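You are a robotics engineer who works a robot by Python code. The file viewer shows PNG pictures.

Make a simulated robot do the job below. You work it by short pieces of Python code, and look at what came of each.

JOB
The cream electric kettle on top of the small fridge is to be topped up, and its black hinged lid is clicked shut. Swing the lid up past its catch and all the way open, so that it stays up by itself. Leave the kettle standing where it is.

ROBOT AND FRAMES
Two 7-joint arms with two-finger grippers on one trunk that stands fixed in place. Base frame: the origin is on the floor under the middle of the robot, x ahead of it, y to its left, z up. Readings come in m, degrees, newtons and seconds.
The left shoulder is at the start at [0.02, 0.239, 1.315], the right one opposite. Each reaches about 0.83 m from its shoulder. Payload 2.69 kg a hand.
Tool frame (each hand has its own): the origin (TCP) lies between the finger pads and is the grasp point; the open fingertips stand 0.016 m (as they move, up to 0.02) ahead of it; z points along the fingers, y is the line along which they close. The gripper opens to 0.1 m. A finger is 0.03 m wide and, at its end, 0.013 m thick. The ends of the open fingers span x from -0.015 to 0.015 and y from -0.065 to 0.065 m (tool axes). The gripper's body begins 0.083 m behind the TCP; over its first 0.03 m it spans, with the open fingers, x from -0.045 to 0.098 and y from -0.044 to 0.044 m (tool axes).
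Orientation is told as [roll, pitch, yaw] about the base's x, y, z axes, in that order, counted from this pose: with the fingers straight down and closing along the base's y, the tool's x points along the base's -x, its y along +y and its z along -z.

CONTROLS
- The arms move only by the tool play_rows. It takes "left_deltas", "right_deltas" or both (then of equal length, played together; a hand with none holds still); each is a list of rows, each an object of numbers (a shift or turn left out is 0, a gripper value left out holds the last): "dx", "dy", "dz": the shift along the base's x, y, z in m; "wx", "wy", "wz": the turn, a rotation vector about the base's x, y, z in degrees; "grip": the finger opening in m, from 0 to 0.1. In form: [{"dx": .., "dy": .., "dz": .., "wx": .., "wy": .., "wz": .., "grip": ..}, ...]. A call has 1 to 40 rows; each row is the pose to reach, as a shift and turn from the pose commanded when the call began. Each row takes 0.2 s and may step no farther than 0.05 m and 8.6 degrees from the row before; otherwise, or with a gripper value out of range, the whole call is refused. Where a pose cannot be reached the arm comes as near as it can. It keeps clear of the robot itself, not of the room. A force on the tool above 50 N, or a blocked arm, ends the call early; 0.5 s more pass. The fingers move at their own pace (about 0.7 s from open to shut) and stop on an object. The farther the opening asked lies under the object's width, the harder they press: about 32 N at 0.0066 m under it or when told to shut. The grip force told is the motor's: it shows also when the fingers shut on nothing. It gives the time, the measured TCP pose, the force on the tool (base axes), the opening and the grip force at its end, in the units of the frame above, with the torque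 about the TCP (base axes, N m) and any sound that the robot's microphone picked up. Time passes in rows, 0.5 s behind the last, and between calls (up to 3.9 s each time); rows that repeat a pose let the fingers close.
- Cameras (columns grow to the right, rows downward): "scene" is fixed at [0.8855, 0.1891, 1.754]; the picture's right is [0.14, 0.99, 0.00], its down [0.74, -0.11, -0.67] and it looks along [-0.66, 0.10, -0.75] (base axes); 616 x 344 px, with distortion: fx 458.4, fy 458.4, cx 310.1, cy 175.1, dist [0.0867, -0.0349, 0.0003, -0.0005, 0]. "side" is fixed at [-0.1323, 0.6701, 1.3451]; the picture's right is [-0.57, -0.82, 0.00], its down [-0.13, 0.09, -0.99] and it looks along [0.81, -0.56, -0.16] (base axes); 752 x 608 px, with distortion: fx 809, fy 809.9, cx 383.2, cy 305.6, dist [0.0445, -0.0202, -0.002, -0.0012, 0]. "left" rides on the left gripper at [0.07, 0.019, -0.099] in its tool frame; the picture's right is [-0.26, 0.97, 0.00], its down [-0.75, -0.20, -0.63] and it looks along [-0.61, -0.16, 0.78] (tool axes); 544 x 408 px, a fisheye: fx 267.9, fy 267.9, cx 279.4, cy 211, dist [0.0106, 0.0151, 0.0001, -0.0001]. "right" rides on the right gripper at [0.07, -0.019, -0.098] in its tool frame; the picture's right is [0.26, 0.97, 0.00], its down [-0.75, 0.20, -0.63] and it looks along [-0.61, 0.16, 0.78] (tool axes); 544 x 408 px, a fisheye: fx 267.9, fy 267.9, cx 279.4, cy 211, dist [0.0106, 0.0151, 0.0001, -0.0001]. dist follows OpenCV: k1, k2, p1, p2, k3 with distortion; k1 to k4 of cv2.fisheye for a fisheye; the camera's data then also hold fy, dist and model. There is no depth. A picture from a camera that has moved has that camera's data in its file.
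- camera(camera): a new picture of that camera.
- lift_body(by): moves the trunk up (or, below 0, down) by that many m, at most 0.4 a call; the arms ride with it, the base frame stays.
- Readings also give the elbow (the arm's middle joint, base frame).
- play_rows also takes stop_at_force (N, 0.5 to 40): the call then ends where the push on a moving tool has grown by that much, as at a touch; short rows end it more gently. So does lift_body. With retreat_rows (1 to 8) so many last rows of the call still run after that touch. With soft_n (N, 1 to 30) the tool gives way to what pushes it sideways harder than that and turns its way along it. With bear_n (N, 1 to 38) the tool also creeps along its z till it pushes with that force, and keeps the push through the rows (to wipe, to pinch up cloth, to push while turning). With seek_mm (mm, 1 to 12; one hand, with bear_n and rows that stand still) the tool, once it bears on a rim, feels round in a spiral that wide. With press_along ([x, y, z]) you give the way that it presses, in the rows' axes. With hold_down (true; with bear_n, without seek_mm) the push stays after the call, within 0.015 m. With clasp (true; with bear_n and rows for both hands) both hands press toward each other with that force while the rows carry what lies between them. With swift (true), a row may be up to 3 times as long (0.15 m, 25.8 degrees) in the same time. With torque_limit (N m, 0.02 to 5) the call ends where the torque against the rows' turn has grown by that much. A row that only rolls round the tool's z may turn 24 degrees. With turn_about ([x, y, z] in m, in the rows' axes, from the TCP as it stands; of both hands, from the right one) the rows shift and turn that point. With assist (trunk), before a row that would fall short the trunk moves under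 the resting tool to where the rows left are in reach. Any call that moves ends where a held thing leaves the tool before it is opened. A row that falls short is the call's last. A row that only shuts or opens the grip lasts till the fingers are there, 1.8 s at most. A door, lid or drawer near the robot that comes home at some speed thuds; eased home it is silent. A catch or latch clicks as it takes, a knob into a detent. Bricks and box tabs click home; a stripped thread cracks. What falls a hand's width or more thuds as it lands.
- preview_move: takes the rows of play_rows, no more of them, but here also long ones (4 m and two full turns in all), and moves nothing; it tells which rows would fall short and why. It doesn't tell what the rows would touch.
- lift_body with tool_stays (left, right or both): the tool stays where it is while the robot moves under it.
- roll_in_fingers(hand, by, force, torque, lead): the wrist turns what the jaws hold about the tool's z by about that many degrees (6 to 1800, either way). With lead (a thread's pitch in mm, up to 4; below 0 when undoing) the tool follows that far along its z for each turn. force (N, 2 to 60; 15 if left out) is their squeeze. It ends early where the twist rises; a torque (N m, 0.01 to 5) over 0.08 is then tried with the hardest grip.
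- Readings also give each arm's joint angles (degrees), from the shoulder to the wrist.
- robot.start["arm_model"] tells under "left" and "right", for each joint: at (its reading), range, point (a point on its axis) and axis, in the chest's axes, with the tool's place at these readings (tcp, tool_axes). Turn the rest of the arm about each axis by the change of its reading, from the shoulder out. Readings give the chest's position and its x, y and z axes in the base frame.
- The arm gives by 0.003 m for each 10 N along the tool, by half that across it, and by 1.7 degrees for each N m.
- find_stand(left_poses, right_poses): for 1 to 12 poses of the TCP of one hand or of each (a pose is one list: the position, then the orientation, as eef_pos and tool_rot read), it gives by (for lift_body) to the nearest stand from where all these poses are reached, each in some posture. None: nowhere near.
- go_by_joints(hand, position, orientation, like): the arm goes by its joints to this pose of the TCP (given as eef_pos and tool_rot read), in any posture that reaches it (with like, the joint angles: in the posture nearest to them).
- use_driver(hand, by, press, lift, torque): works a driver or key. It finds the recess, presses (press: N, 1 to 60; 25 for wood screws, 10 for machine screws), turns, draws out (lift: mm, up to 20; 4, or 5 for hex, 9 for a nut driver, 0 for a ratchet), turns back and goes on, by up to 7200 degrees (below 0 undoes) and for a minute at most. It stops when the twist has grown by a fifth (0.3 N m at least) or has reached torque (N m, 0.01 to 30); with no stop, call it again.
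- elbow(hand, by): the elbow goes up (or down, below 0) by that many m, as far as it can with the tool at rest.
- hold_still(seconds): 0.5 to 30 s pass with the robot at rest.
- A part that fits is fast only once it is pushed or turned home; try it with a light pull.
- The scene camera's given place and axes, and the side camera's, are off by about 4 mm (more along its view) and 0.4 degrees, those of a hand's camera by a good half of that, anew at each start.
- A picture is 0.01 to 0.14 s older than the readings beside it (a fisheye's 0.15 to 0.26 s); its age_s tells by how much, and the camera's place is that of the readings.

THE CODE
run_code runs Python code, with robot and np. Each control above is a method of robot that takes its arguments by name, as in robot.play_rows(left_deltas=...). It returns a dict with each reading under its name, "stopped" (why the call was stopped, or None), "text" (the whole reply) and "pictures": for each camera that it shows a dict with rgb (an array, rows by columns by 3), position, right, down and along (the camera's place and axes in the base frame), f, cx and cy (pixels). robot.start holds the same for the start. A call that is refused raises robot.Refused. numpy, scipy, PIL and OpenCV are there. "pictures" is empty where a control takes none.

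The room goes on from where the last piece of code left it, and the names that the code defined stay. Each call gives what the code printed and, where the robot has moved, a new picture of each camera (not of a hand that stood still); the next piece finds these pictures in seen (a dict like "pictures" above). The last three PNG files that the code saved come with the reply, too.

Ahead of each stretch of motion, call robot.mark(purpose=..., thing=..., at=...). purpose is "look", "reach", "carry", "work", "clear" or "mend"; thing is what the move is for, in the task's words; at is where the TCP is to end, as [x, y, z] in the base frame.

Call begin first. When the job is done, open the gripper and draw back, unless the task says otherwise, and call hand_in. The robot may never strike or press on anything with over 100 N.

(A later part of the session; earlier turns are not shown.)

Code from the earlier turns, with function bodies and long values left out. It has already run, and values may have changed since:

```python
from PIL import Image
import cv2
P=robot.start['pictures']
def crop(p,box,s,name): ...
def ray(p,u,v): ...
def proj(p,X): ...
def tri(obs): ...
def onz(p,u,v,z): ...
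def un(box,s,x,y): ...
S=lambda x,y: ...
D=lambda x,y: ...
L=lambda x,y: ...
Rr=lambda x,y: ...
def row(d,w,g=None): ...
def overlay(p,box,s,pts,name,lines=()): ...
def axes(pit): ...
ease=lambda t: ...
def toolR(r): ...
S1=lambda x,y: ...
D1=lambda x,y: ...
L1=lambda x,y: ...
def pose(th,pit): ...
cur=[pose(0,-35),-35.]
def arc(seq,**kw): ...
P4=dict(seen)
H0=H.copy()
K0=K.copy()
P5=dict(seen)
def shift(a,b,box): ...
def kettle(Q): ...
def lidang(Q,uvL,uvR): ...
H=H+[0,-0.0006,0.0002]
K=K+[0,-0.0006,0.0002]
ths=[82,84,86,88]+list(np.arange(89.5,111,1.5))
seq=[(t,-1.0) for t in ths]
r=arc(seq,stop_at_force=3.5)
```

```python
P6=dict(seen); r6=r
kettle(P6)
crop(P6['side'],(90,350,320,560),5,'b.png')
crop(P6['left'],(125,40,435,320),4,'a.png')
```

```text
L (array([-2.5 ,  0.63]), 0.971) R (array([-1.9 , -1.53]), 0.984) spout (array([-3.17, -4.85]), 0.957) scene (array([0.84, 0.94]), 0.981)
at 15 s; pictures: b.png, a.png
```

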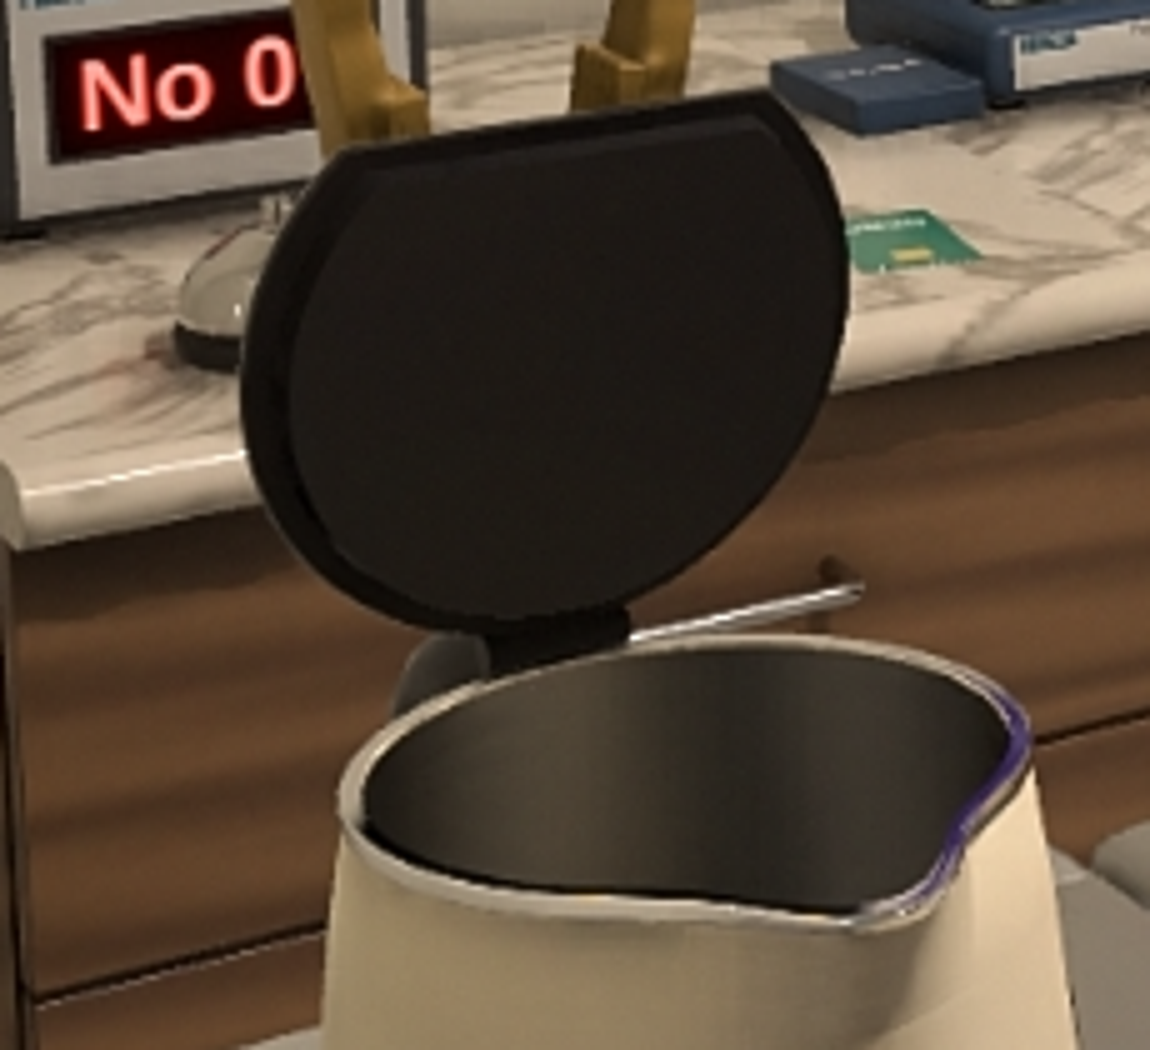

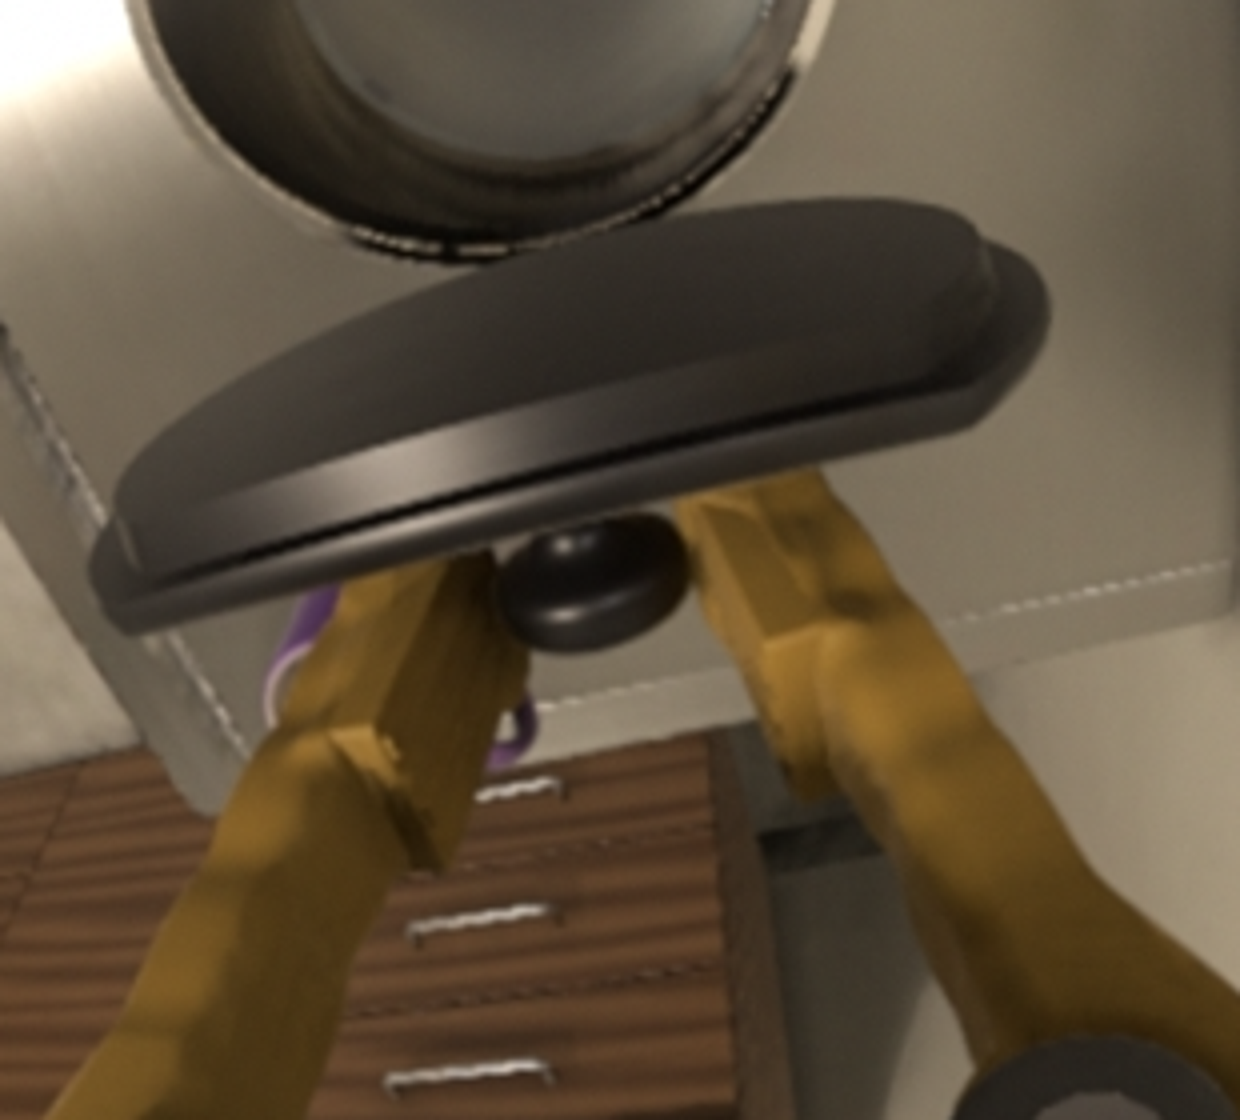

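```python
c=np.array(r['left_eef_pos'])
robot.mark(purpose='clear',thing="kettle's black hinged lid",at=(c+[-0.004,0,0.0005]).tolist())
rows=[row([-0.0015,0,0.0002],[0,0,0]),row([-0.003,0,0.0004],[0,0,0]),row([-0.004,0,0.0005],[0,0,0]),row([-0.004,0,0.0005],[0,0,0],0.042)]
r=robot.play_rows(left_deltas=rows); print(r['text'])
```

```text
time: 16.4
left_eef_pos: [0.58, 0.3986, 1.1503]
left_tool_rot: [-0.1, -0.6, -0.1]
left_contact_force: [0.2, -0.3, -0.2]
left_moment: [0.0, -0.02, 0.02]
left_gripper_width: 0.0422
left_grip_force: 0.1
left_joint angles: [123.7, 5.1, -24.7, 62.6, 20.7, -62.9, -27.7]
left_elbow: [0.3001, 0.2831, 1.4679]
right_eef_pos: [0.4264, 0.0542, 1.2811]
right_tool_rot: [-0.1, 0.1, 0.1]
right_contact_force: [-0.3, -0.6, -0.1]
right_moment: [-0.04, -0.02, -0.02]
right_gripper_width: 0.1
right_grip_force: 0.0
right_joint angles: [127.5, 1.5, 73.4, 80.1, 128.9, 83.9, -109.1]
right_elbow: [0.2781, -0.2211, 1.5052]
left joints allow a turn about the tool's z of: [170.0, -210.0]
trunk travel left (down, up): [-0.541, 0.149]
chest position: [0.0225, 0.0006, 1.3139]
chest axes: [[0.9998, 0.0, -0.0174], [0.0, 1.0, -0.0001], [0.0174, 0.0001, 0.9998]]
at 16 s; pictures: scene, left, side
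```

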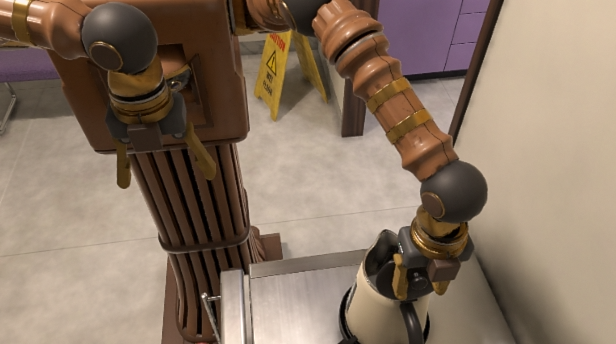

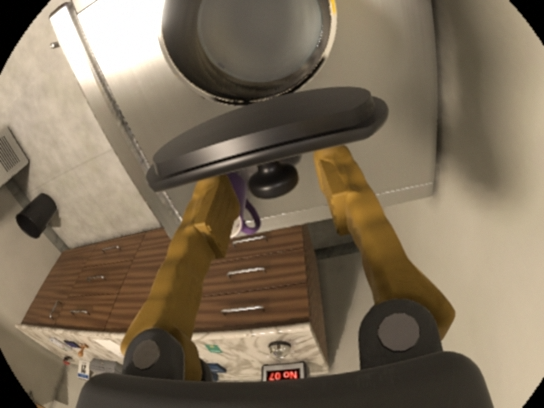

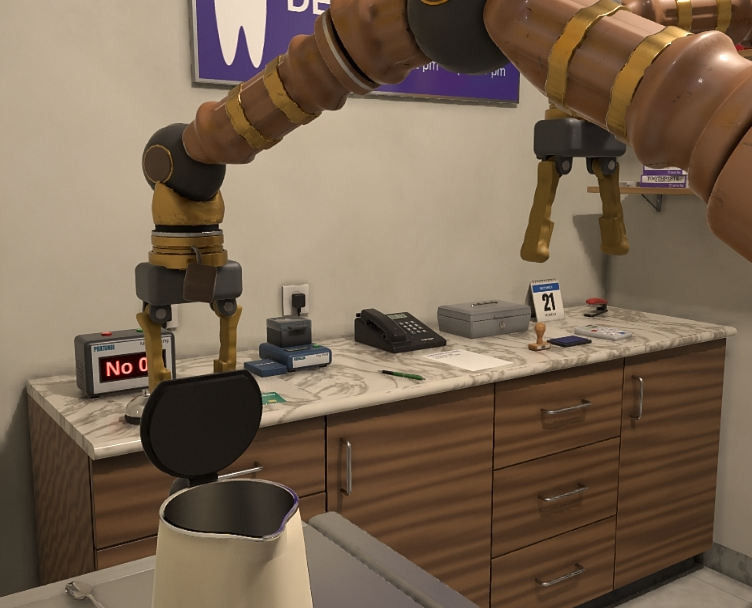

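```python
P7=dict(seen); r7=r
kettle(P7)
crop(P7['side'],(90,350,320,560),5,'b.png')
```

```text
L (array([-0.56,  0.19]), 0.979) R (array([-0.69, -1.23]), 0.991) spout (array([-0.58,  0.18]), 0.969) scene (array([-0.21,  0.14]), 0.97)
at 16 s; pictures: b.png
```

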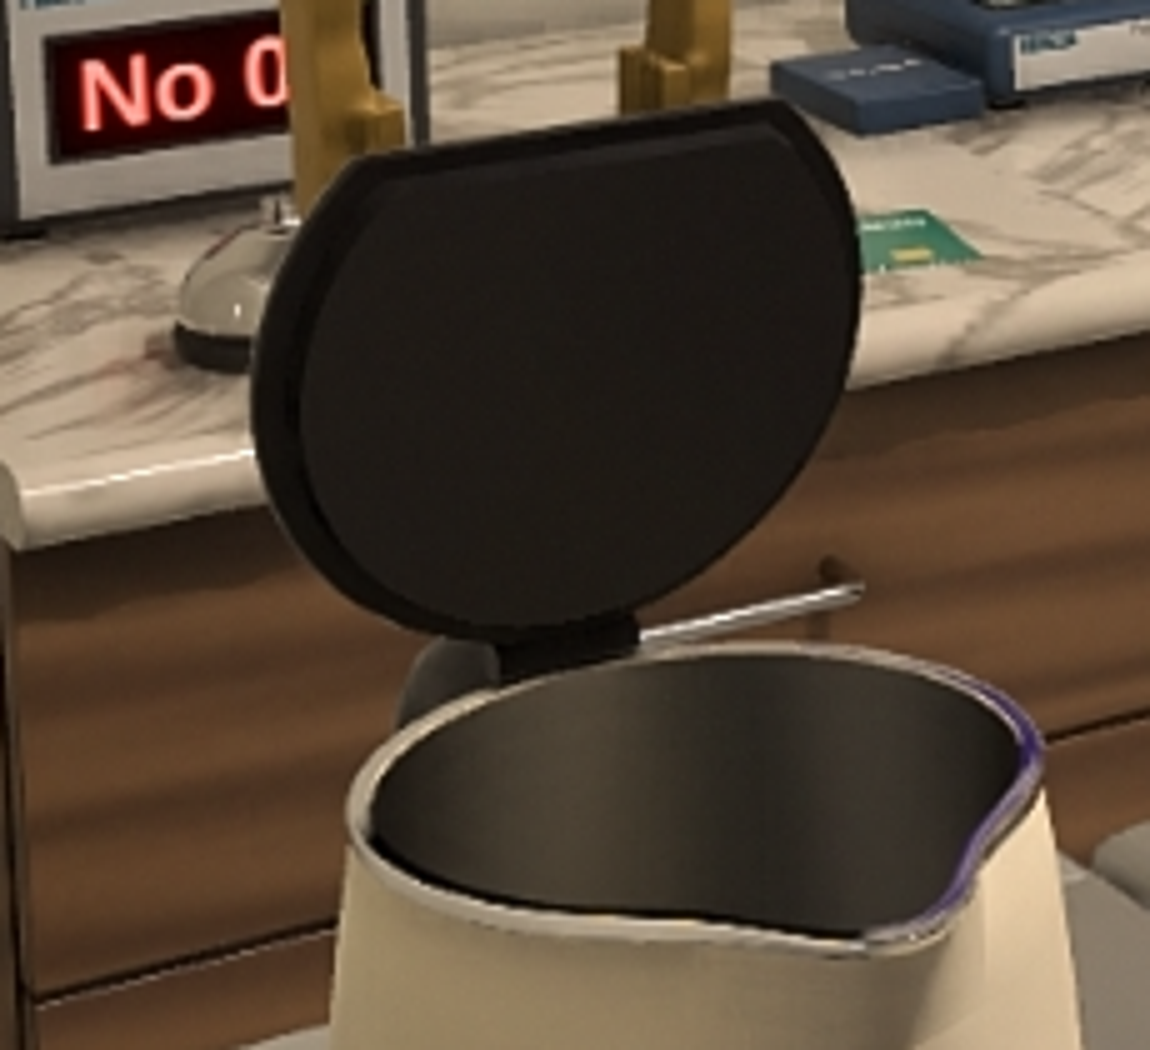

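```python
c=np.array(r['left_eef_pos'])
path=[(0.001,0.006,0.045),(0.003,0.02,0.055),(0.004,0.04,0.065),(0.002,0.063,0.08),(-0.008,0.088,0.09),(-0.026,0.11,0.1),(-0.047,0.127,0.1),(-0.063,0.137,0.1),(-0.07,0.14,0.1)]
rows=[row([x,0,z],[0,0,0],g) for x,z,g in path]
pv=robot.preview_move(left_deltas=rows);print(pv['text'])
if 'every row' in pv['text']:
    robot.mark(purpose='clear',thing="kettle's black hinged lid",at=(c+[-0.07,0,0.14]).tolist())
    r=robot.play_rows(left_deltas=rows); print(r['text'])
```

```text
every row is in reach
time: 18.7
left_eef_pos: [0.5123, 0.3977, 1.2893]
left_tool_rot: [0.0, -1.1, -0.2]
left_contact_force: [0.0, 0.6, 0.5]
left_moment: [-0.02, -0.03, 0.01]
left_gripper_width: 0.0997
left_grip_force: 0.1
left_joint angles: [145.6, 1.8, -27.9, 76.1, 15.8, -70.9, -29.5]
left_elbow: [0.2246, 0.2646, 1.5628]
right_eef_pos: [0.4263, 0.0541, 1.281]
right_tool_rot: [-0.2, 0.1, 0.1]
right_contact_force: [-0.1, 0.0, 0.9]
right_moment: [-0.02, -0.02, 0.02]
right_gripper_width: 0.1
right_grip_force: 0.0
right_joint angles: [127.5, 1.4, 73.4, 80.0, 128.9, 84.0, -109.2]
right_elbow: [0.2781, -0.2211, 1.5052]
left joints allow a turn about the tool's z of: [180.0, -220.0]
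trunk travel left (down, up): [-0.541, 0.149]
chest position: [0.0223, 0.0005, 1.3139]
chest axes: [[0.9999, 0.0, -0.0173], [0.0, 1.0, 0.0], [0.0173, 0.0, 0.9999]]
at 19 s; pictures: scene, left, side
```

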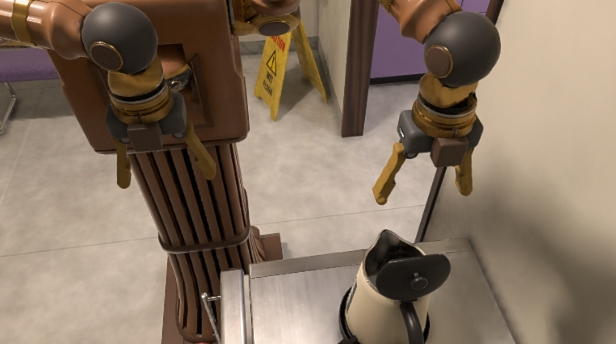

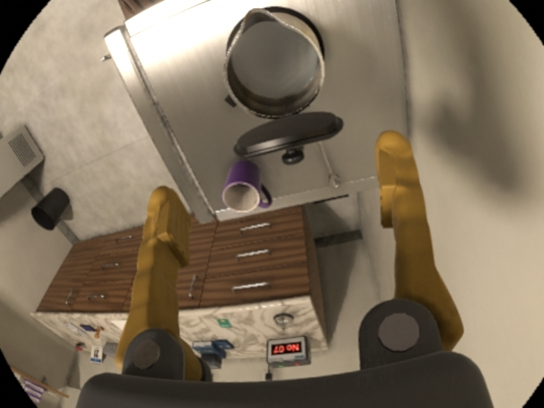

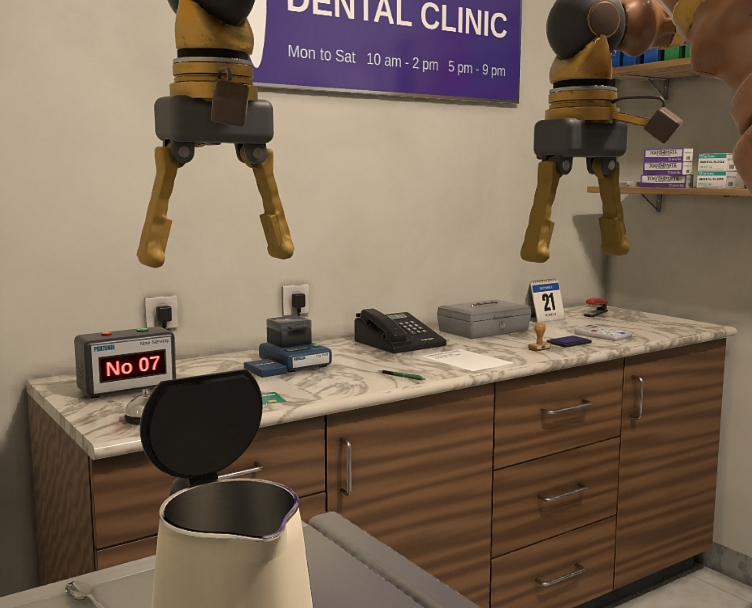

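```python
P8=dict(seen)
kettle(P8)
print('lid',shift(P7['side'],P8['side'],(242,364,268,440)),shift(P5['side'],P8['side'],(242,364,268,440)))
a=robot.camera(camera='right')['pictures']['right']
im=np.hstack([P['right']['rgb'][90:270,300:520],a['rgb'][90:270,300:520]])
Image.fromarray(im).resize((1320,540),Image.BICUBIC).save('a.png')
```

```text
L (array([-0.62,  0.16]), 0.977) R (array([-0.7 , -1.27]), 0.991) spout (array([-0.72,  0.2 ]), 0.965) scene (array([0.13, 0.21]), 0.994)
lid (array([0.  , 0.02]), 1.0) (array([-0.03,  0.03]), 0.999)
at 19 s; pictures: a.png
```

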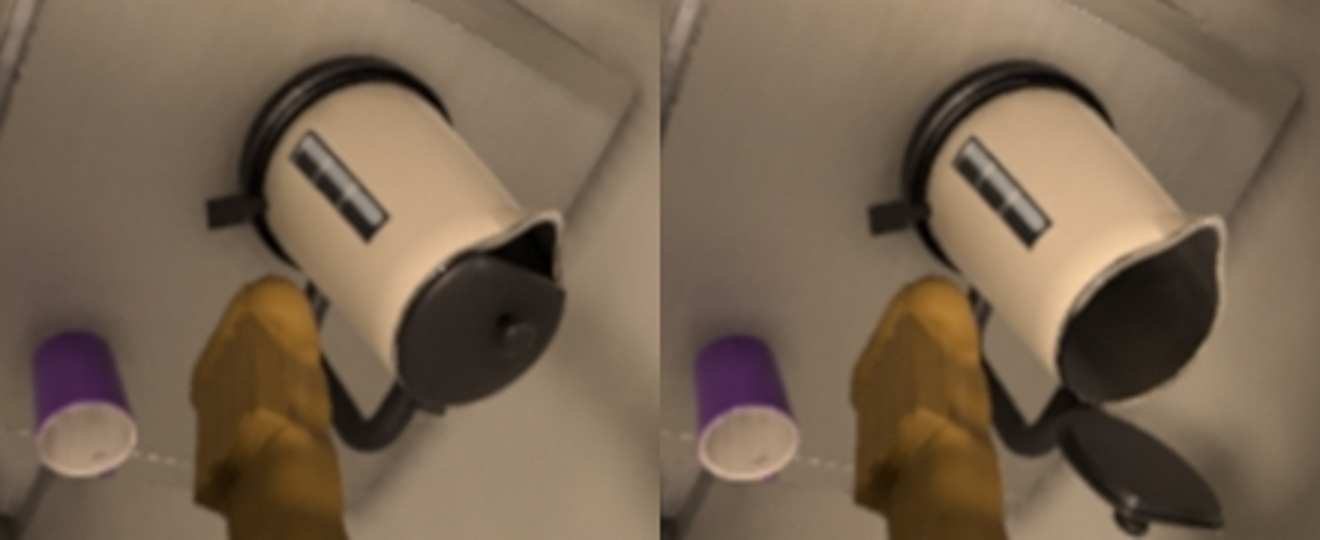

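Request:
hand_in()

```text
Handed in.
```

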